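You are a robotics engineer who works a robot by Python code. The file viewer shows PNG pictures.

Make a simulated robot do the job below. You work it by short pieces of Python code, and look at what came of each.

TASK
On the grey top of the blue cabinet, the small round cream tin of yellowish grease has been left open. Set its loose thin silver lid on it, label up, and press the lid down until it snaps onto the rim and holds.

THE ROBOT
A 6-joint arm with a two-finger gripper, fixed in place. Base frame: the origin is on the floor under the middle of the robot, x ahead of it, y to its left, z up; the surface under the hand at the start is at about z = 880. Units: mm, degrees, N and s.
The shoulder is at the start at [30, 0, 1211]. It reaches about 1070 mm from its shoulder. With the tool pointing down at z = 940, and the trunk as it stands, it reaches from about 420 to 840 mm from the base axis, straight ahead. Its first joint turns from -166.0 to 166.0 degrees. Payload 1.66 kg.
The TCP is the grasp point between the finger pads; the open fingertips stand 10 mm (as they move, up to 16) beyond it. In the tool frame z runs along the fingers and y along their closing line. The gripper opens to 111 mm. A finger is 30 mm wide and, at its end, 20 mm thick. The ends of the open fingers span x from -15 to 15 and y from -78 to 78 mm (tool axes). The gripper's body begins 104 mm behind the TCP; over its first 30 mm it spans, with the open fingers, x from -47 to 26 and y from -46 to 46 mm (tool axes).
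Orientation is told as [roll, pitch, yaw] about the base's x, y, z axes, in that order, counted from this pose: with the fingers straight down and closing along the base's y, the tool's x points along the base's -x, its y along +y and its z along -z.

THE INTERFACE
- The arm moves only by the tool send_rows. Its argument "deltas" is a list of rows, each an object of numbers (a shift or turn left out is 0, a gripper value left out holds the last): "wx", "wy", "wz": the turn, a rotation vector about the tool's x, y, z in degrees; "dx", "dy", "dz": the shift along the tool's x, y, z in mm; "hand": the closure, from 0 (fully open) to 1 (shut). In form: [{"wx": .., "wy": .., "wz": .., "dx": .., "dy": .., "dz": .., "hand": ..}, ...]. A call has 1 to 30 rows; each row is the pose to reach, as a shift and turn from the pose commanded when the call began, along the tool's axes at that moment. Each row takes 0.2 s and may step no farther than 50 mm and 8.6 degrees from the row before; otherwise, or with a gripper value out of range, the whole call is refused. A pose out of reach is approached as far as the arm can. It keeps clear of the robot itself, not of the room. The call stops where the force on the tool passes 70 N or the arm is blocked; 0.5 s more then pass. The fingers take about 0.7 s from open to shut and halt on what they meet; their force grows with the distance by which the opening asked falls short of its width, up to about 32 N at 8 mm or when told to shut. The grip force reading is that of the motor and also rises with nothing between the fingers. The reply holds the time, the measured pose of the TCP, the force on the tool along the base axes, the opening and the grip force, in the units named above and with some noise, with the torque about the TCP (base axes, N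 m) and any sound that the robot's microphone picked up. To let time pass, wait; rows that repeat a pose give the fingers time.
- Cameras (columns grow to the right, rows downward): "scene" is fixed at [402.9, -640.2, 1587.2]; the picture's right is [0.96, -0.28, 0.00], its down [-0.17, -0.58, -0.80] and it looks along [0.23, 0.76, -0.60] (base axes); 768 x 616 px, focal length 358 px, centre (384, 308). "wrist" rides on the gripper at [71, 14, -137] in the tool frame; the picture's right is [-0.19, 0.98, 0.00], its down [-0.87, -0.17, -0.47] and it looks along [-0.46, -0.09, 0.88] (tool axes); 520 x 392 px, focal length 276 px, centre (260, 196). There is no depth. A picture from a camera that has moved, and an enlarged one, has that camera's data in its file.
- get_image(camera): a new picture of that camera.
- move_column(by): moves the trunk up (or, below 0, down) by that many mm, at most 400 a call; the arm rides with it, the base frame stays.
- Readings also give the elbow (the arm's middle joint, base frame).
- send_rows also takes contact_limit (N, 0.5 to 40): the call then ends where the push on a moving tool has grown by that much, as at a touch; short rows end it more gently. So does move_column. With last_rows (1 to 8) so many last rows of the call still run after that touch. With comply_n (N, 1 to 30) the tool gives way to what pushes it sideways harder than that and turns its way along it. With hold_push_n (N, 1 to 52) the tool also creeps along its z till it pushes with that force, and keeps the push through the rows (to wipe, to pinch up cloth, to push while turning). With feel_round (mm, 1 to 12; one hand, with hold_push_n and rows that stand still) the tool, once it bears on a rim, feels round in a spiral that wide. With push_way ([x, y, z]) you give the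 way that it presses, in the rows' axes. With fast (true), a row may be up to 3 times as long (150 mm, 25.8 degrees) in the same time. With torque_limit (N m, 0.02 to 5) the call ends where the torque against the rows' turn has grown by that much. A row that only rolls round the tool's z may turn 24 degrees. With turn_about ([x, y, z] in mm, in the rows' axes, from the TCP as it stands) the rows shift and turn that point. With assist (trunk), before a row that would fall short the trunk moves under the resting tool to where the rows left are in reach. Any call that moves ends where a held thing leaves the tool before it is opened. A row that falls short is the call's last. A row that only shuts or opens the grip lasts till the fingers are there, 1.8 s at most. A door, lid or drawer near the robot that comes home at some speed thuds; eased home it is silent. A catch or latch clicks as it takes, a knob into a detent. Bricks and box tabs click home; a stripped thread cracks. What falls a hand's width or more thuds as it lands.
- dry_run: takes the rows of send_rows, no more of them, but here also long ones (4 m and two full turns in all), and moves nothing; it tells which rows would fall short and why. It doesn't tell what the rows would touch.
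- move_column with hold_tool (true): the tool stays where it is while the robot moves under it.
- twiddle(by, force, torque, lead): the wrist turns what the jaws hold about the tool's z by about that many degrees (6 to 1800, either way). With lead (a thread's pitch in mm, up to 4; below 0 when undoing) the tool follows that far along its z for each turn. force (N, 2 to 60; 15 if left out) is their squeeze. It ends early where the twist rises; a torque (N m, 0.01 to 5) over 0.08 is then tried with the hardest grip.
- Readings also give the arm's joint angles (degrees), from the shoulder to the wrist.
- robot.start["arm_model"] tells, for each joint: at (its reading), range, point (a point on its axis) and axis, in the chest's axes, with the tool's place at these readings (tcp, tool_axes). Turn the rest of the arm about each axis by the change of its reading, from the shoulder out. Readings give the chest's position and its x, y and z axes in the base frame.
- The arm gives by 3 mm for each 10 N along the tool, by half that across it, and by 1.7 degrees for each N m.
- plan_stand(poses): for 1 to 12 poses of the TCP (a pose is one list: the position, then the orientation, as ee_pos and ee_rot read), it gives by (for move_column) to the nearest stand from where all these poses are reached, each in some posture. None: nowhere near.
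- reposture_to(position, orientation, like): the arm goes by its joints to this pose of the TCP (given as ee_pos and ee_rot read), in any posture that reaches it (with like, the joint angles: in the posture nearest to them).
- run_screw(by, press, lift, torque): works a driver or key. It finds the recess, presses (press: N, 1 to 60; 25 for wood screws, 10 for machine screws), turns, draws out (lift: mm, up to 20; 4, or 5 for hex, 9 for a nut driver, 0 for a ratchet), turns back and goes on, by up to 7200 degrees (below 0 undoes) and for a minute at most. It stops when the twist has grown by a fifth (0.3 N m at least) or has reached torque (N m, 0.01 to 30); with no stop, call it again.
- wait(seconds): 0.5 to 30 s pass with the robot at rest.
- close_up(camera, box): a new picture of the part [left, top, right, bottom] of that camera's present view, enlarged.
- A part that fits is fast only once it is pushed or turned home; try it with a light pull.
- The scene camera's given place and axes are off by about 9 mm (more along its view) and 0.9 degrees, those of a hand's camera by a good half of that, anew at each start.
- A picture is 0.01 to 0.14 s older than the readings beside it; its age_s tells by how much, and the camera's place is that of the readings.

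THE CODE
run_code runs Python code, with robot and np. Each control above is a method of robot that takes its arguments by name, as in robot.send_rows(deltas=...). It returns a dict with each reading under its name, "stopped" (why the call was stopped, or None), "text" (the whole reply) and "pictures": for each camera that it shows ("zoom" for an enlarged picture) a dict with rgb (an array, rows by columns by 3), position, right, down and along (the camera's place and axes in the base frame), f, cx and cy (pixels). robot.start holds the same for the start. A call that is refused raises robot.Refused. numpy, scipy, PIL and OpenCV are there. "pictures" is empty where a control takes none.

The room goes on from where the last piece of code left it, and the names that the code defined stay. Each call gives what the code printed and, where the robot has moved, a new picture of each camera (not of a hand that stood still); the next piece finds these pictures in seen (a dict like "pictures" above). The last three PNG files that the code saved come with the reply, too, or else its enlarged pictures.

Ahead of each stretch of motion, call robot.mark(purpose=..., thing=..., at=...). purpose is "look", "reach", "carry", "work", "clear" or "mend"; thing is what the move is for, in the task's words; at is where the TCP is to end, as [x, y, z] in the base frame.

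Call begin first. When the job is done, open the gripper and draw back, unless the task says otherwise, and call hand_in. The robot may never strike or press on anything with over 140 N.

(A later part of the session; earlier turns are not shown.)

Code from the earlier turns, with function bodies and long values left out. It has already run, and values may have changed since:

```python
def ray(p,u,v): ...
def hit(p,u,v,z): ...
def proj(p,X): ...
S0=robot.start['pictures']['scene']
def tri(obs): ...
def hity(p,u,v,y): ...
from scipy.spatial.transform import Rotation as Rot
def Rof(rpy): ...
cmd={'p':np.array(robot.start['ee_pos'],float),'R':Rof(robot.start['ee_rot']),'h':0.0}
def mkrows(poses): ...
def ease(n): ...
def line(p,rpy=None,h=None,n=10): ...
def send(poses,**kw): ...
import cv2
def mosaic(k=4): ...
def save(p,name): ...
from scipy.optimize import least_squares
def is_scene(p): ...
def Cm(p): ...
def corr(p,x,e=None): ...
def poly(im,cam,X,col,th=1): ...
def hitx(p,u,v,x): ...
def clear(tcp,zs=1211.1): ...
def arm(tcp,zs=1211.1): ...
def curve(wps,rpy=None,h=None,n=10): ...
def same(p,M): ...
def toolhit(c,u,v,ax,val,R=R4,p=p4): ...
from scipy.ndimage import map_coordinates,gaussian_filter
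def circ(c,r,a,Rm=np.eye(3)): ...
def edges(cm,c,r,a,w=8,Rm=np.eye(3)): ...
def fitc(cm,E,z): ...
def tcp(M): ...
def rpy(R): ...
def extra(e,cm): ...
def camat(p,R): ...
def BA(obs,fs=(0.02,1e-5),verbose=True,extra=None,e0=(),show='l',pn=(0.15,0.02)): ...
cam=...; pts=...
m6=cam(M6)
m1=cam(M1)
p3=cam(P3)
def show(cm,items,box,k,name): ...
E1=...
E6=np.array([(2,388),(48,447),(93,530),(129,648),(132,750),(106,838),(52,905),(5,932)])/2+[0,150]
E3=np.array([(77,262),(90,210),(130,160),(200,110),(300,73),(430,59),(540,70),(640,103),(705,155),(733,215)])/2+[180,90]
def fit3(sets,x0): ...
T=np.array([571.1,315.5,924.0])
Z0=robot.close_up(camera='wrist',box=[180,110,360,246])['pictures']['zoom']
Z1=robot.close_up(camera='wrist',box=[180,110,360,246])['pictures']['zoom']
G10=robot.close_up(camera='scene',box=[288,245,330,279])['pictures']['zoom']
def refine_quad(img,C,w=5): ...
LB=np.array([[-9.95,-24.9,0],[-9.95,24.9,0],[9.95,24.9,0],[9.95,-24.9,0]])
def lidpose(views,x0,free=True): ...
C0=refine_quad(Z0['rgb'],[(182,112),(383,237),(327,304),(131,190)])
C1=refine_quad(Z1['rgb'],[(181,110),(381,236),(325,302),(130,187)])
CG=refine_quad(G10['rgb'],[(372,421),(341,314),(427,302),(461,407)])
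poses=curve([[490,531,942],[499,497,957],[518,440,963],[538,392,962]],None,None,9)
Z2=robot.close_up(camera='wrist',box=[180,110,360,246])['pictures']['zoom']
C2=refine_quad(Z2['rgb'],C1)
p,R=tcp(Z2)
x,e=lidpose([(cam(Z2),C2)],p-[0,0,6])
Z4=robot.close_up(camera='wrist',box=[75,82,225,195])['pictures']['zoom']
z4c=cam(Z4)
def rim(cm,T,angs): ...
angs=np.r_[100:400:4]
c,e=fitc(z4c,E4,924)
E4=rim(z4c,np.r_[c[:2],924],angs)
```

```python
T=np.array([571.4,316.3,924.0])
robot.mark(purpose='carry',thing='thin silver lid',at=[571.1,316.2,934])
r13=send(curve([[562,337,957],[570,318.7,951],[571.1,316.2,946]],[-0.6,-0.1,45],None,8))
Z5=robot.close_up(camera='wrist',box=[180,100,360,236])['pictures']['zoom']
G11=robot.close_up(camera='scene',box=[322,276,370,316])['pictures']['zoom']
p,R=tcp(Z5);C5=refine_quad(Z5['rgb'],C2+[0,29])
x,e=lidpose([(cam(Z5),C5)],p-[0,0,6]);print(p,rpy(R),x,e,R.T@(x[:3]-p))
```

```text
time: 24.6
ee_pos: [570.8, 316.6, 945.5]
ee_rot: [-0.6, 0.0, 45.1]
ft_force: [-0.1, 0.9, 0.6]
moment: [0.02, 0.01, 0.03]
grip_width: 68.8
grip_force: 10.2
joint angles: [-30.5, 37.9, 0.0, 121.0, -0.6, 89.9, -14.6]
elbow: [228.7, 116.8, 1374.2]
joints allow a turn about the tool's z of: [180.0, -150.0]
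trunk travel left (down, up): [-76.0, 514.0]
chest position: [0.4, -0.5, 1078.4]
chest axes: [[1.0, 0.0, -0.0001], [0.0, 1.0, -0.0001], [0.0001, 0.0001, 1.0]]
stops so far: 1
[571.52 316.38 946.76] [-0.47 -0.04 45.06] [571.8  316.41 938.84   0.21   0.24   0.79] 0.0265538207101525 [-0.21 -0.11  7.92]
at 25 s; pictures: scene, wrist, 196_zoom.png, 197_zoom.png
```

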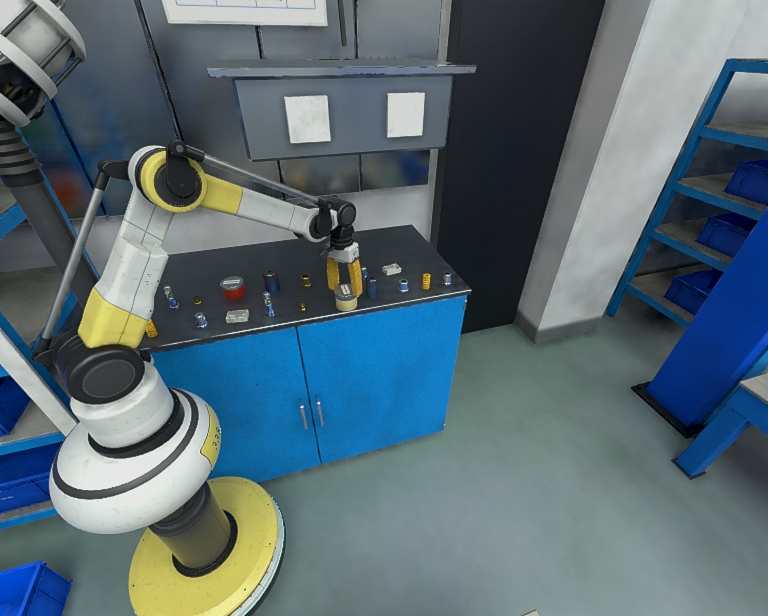

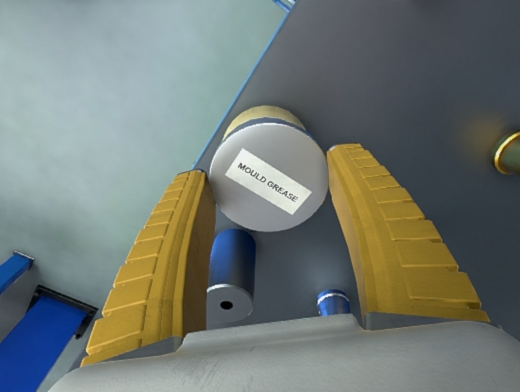

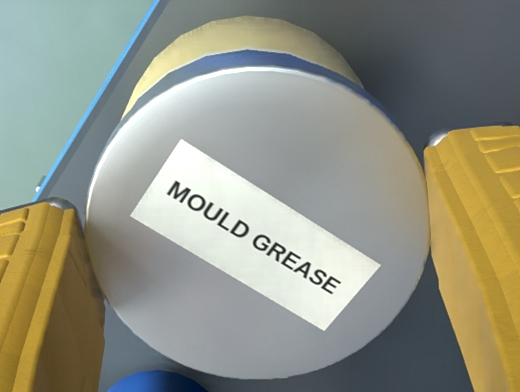

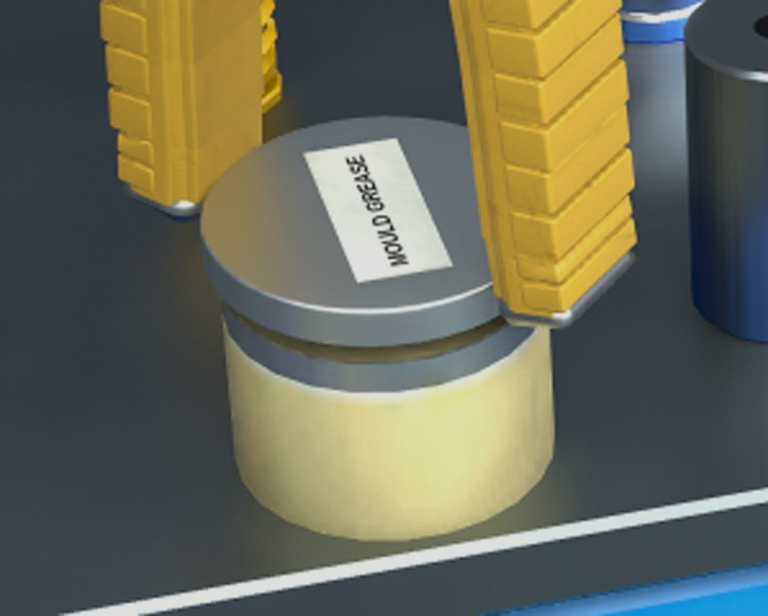

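```python
zs=[943.5,941.5]+list(np.arange(940.3,929.5,-1.0))
r14=send([([570.8,316.1,z],cmd['R'],None) for z in zs],contact_limit=5)
def look():
    Z=robot.close_up(camera='wrist',box=[180,100,360,236])['pictures']['zoom']
    G=robot.close_up(camera='scene',box=[322,276,370,316])['pictures']['zoom']
    return Z,G
Z6,G12=look()
p,R=tcp(Z6);C6=refine_quad(Z6['rgb'],C5,8)
x,e=lidpose([(cam(Z6),C6)],p-[0,0,6]);print(p,rpy(R),x,e,R.T@(x[:3]-p))
```

```text
time: 27.3
ee_pos: [569.7, 315.7, 937.0]
ee_rot: [-0.7, 0.0, 45.1]
ft_force: [-0.5, 0.2, 1.5]
moment: [0.01, -0.03, -0.05]
grip_width: 68.8
grip_force: 11.3
joint angles: [-30.6, 38.6, 0.0, 122.3, -0.7, 89.9, -14.5]
elbow: [227.4, 119.4, 1370.5]
joints allow a turn about the tool's z of: [180.0, -150.0]
trunk travel left (down, up): [-76.0, 514.0]
chest position: [0.3, -0.6, 1078.4]
chest axes: [[1.0, 0.0, 0.0], [0.0, 1.0, 0.0], [0.0, 0.0, 1.0]]
stops so far: 1
stopped in row 11: the force on the tool changed by as much as was asked; the commanded pose now lies on the row's line, as far along as the tool got
[569.95 316.13 935.94] [-0.61  0.01 44.94] [570.19 316.12 928.14   0.04   0.12   0.59] 0.00897727446493923 [-0.16 -0.09  7.8 ]
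at 27 s; pictures: scene, wrist, 200_zoom.png, 201_zoom.png
```

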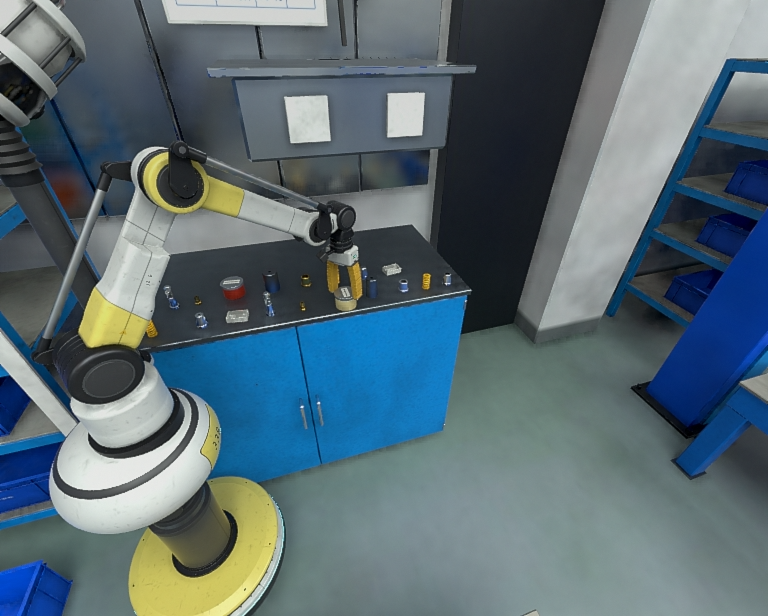

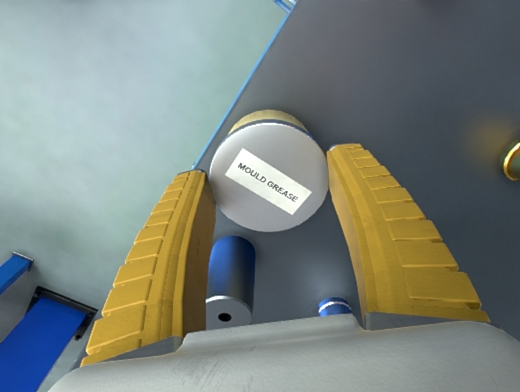

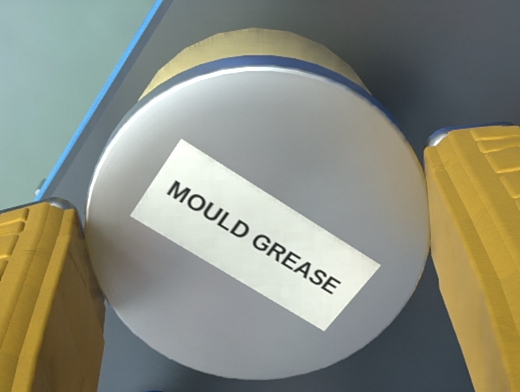

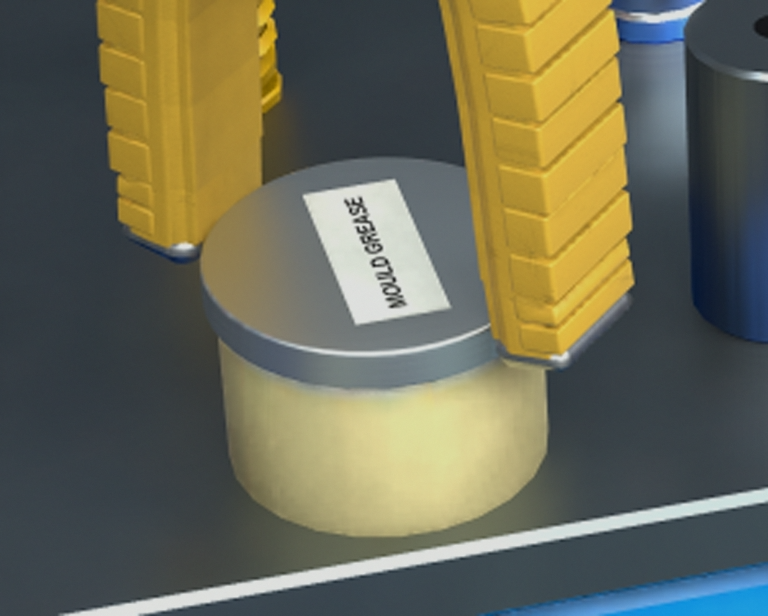

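```python
cmd['p']=np.array([570.8,316.1,935.5])
robot.mark(purpose='work',thing='thin silver lid',at=[570.5,316.1,932])
r15=send([(cmd['p'],cmd['R'],0.49)])
if not r15['stopped']:
    r16=send([([570.8,316.1,z],cmd['R'],None) for z in np.linspace(935.5,921.5,11)[1:]],contact_limit=36)
Z7,G13=look()
p,R=tcp(Z7);C7=refine_quad(Z7['rgb'],C6,12)
x,e=lidpose([(cam(Z7),C7)],p-[0,0,6]);print(p,rpy(R),x,e,R.T@(x[:3]-p))
```

```text
time: 28.0
ee_pos: [570.7, 315.9, 937.7]
ee_rot: [-0.8, 0.0, 45.2]
ft_force: [0.1, -0.2, 3.2]
mean force: [0.04, 0.5, 1.81]
moment: [-0.06, -0.07, -0.03]
grip_width: 65.2
grip_force: 30.5
joint angles: [-30.6, 38.5, 0.0, 122.3, -0.8, 89.8, -14.4]
elbow: [229.2, 120.3, 1372.5]
joints allow a turn about the tool's z of: [180.0, -150.0]
trunk travel left (down, up): [-76.0, 514.0]
chest position: [0.1, -0.7, 1078.5]
chest axes: [[1.0, 0.0, 0.0002], [0.0, 1.0, 0.0001], [-0.0002, -0.0001, 1.0]]
stops so far: 1
time: 30.3
ee_pos: [570.0, 316.3, 934.5]
ee_rot: [-1.2, -0.2, 45.1]
ft_force: [2.0, 3.2, 32.8]
moment: [-0.07, -0.19, 0.04]
grip_width: 70.3
grip_force: 32.5
joint angles: [-30.7, 38.9, 0.0, 122.8, -1.0, 89.5, -14.4]
elbow: [232.6, 120.4, 1371.0]
joints allow a turn about the tool's z of: [180.0, -150.0]
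trunk travel left (down, up): [-76.0, 514.0]
chest position: [-0.6, -0.9, 1080.1]
chest axes: [[1.0, 0.0, 0.0018], [0.0, 1.0, 0.0008], [-0.0018, -0.0008, 1.0]]
heard: snap
stops so far: 1
[571.24 316.53 934.39] [-1.15 -0.4  44.97] [571.7  316.49 927.19   0.25  -0.26   0.67] 0.08678227901735752 [-0.25 -0.21  7.21]
at 30 s; pictures: scene, wrist, 205_zoom.png, 206_zoom.png
```

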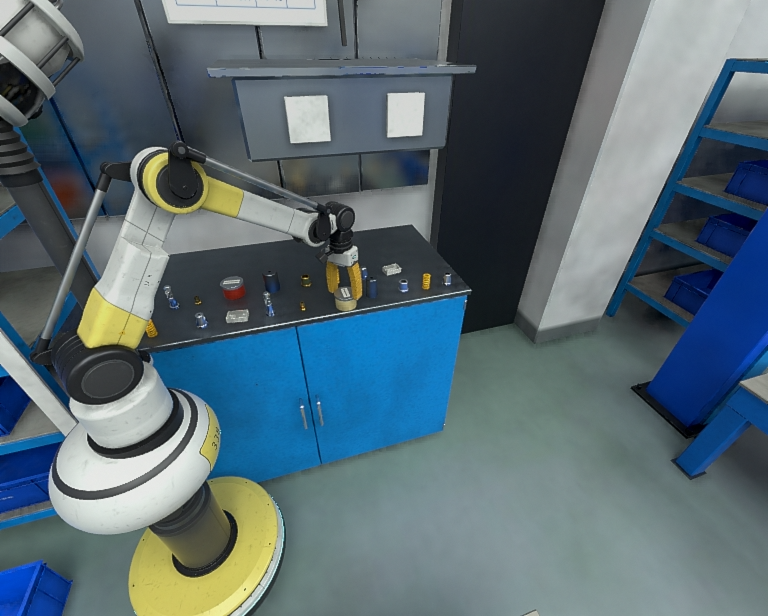

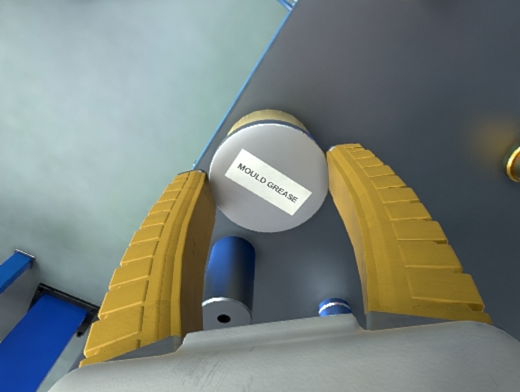

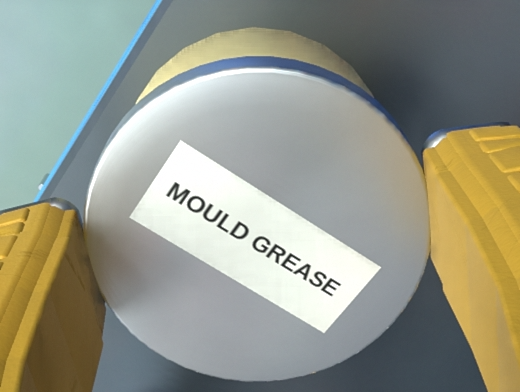

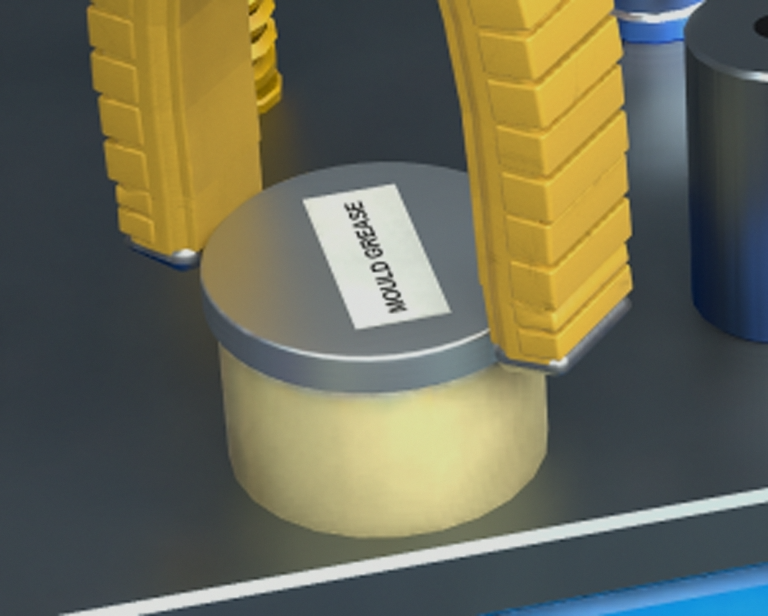

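```python
robot.mark(purpose='work',thing='thin silver lid',at=[570.8,316.1,940])
r17=send(line([570.8,316.1,940],None,0.43,6))
Z8,G14=look()
p,R=tcp(Z8);C8=refine_quad(Z8['rgb'],C6,12)
x,e=lidpose([(cam(Z8),C8)],p-[0,0,6]);print(p,rpy(R),x,e,R.T@(x[:3]-p),pts['r1'])
for G in (G12,G13,G14):
    col=gaussian_filter(G['rgb'][:,380:400].astype(float).mean(1),(1,0));y=np.gradient(col[:,0]-col[:,2])
    print('lid edge',350+np.argmax(y[350:420]),'tin foot',490+np.argmin(y[490:550]))
```

```text
time: 31.9
ee_pos: [571.5, 315.7, 939.9]
ee_rot: [-0.6, -0.1, 45.2]
ft_force: [-0.3, 0.7, -1.9]
moment: [0.0, -0.02, 0.03]
grip_width: 67.7
grip_force: 14.1
joint angles: [-30.5, 38.3, 0.0, 121.9, -0.6, 89.8, -14.7]
elbow: [230.0, 117.8, 1373.4]
joints allow a turn about the tool's z of: [180.0, -150.0]
trunk travel left (down, up): [-76.0, 514.0]
chest position: [-0.1, 1.0, 1078.5]
chest axes: [[1.0, 0.0, -0.0001], [0.0, 1.0, -0.0001], [0.0001, 0.0001, 1.0]]
stops so far: 1
[572.09 316.04 940.03] [-0.69 -0.13 45.14] [572.43 315.98 931.81   0.21   0.28   0.52] 0.04621375787176882 [-0.18 -0.19  8.23] [246.88 495.16 928.2 ]
lid edge 388 tin foot 536
lid edge 392 tin foot 537
lid edge 377 tin foot 523
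at 32 s; pictures: scene, wrist, 209_zoom.png, 210_zoom.png
```

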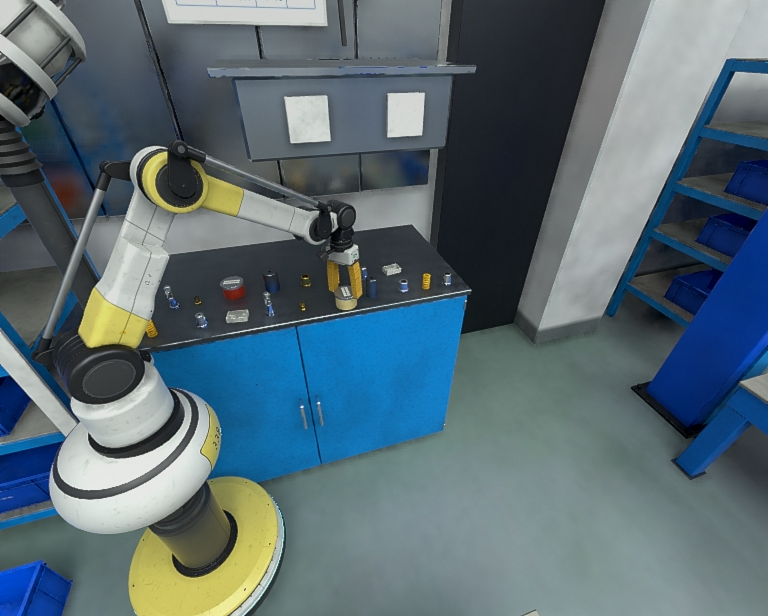

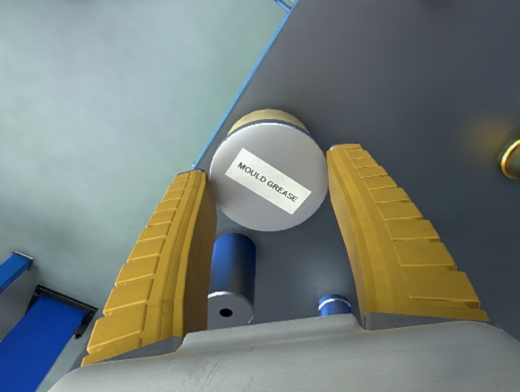

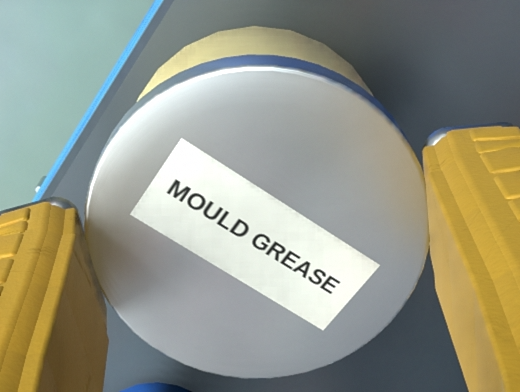

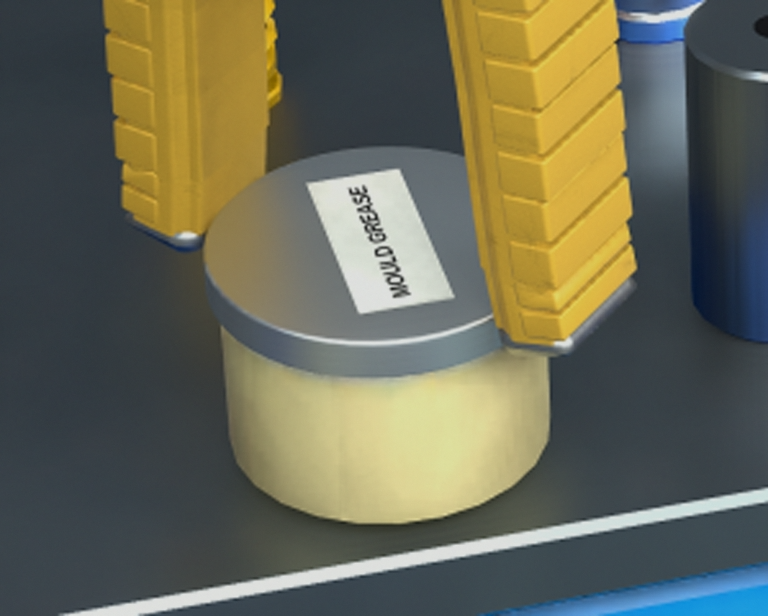

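```python
print(clear([565,310,1030],1078.5))
robot.mark(purpose='carry',thing='cream tin of grease',at=[570.8,316.3,934.3])
r18=send(line([570.8,316.3,934.2],None,None,4))
robot.mark(purpose='clear',thing='thin silver lid',at=[565,310,1030])
r19=send([(cmd['p'],cmd['R'],0.15)])
if r19['grip_width']>85:
    r20=send(curve([[570.8,316.3,960],[565,310,1030]],[0,0,45],0.0,7))
G15=robot.close_up(camera='scene',box=[322,276,370,316])['pictures']['zoom']
Z9=robot.close_up(camera='wrist',box=[190,70,340,183])['pictures']['zoom']
S9=robot.get_image(camera='scene')['pictures']['scene']
save(np.vstack([cv2.resize(s['rgb'][245:350,115:475],None,fx=3,fy=3,interpolation=cv2.INTER_CUBIC) for s in (S0,S9)]),'c.png');save(G15,'a.png');save(Z9,'b.png')
```

```text
{'drum': 81, 'link': 98, 'fore': 148, 'motor': 101, 'rod': 236, 'crank': 217, 'upper': 283}
time: 32.9
ee_pos: [571.3, 315.7, 935.9]
ee_rot: [-0.8, 0.0, 45.2]
ft_force: [-1.4, 0.7, 3.0]
moment: [-0.06, -0.09, -0.02]
grip_width: 68.0
grip_force: 15.4
joint angles: [-30.6, 38.6, 0.0, 122.5, -0.7, 89.7, -14.6]
elbow: [230.6, 118.8, 1373.3]
joints allow a turn about the tool's z of: [180.0, -150.0]
trunk travel left (down, up): [-76.0, 514.0]
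chest position: [-0.3, 0.9, 1078.6]
chest axes: [[1.0, 0.0, 0.0001], [0.0, 1.0, 0.0], [-0.0001, 0.0, 1.0]]
stops so far: 1
time: 33.9
ee_pos: [571.7, 315.7, 935.1]
ee_rot: [-0.9, 0.0, 45.2]
ft_force: [-0.3, 0.0, 0.6]
mean force: [-0.03, 0.16, 1.36]
moment: [0.04, -0.03, -0.02]
grip_width: 94.0
grip_force: 0.3
joint angles: [-30.6, 38.6, 0.0, 122.6, -0.8, 89.6, -14.6]
elbow: [230.6, 118.8, 1373.3]
joints allow a turn about the tool's z of: [180.0, -150.0]
trunk travel left (down, up): [-76.0, 514.0]
chest position: [-0.2, 0.9, 1078.5]
chest axes: [[1.0, 0.0, 0.0], [0.0, 1.0, 0.0], [0.0, 0.0, 1.0]]
stops so far: 1
time: 35.8
ee_pos: [564.7, 309.4, 1030.3]
ee_rot: [-0.4, 0.3, 45.2]
ft_force: [-0.2, 0.5, 0.1]
moment: [0.01, 0.01, 0.01]
grip_width: 110.9
grip_force: 0.2
joint angles: [-30.3, 31.2, 0.0, 110.1, -0.4, 90.0, -14.9]
elbow: [198.9, 99.8, 1400.0]
joints allow a turn about the tool's z of: [180.0, -150.0]
trunk travel left (down, up): [-76.0, 514.0]
chest position: [-0.3, 0.8, 1078.5]
chest axes: [[1.0, 0.0, 0.0001], [0.0, 1.0, 0.0001], [-0.0001, -0.0001, 1.0]]
stops so far: 1
at 36 s; pictures: scene, wrist, c.png, a.png, b.png
```

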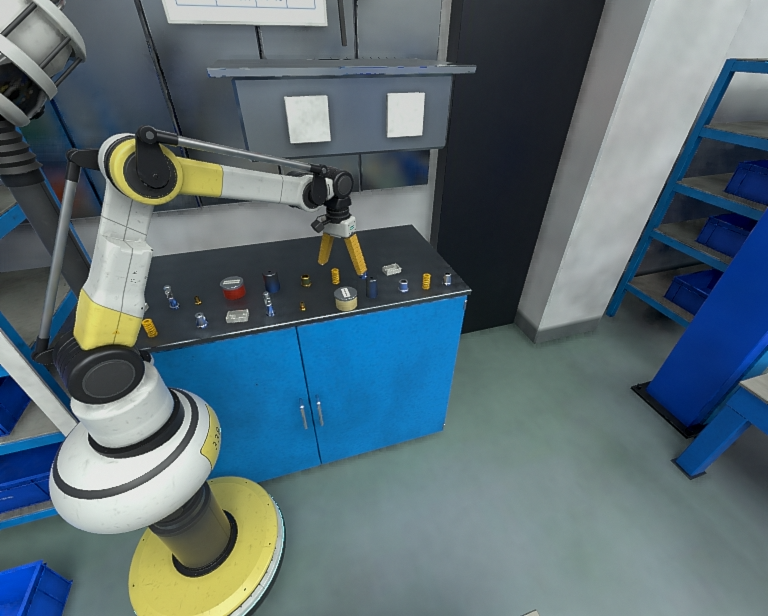

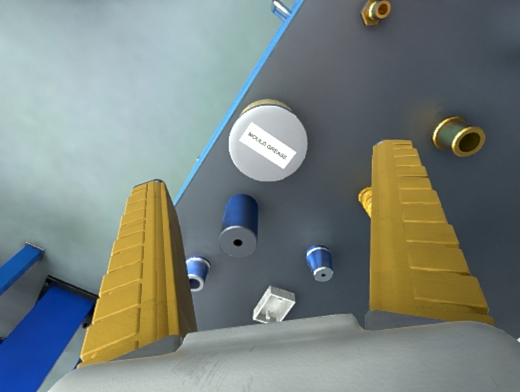

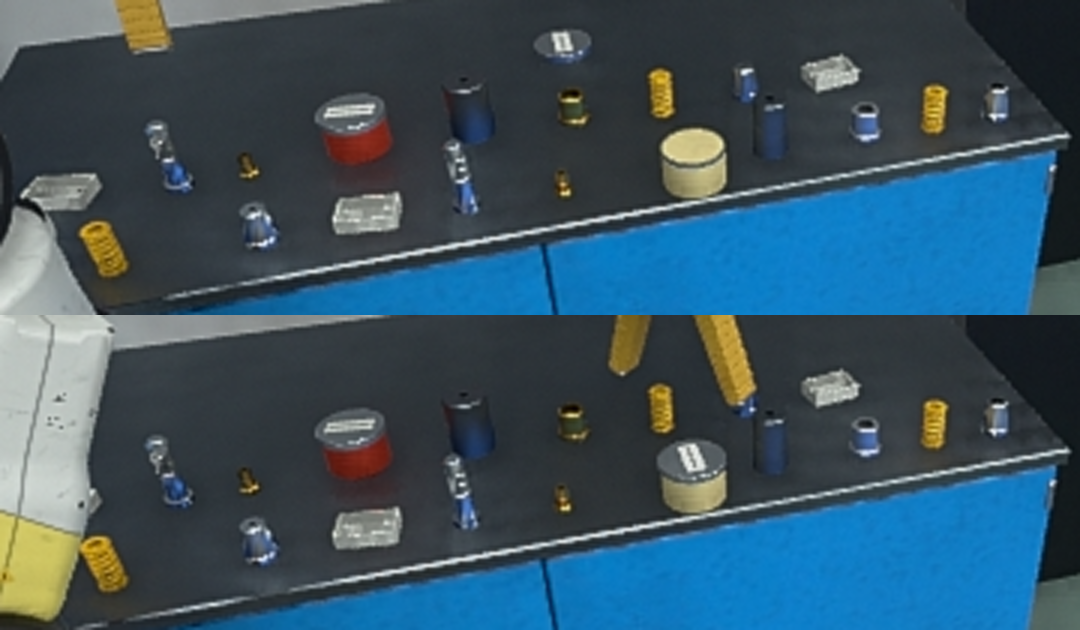

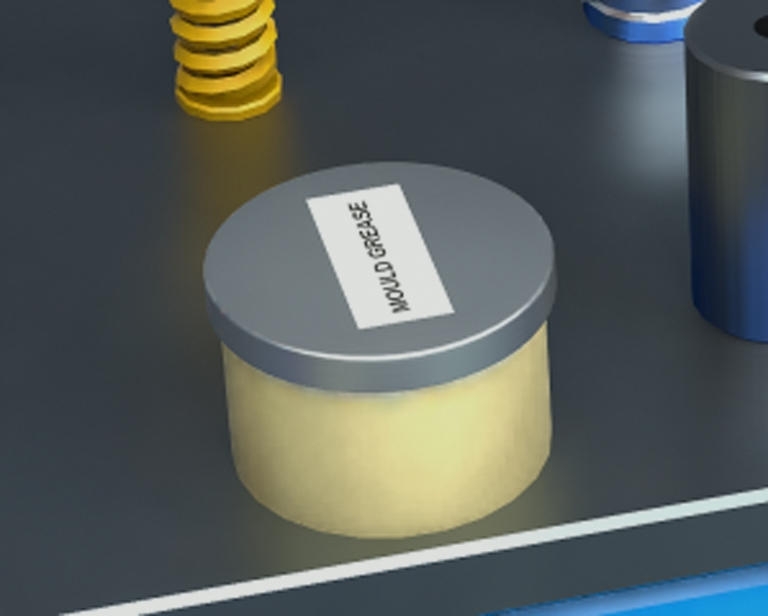

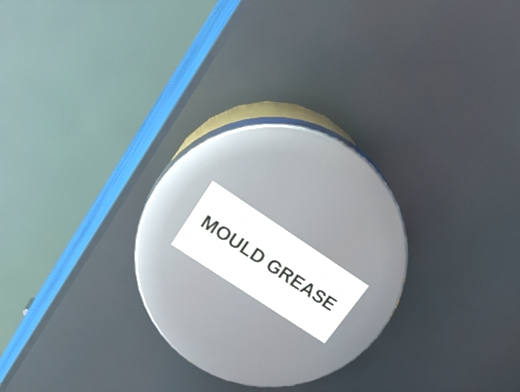

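Request:
hand_in()

```text
Handed in.
```

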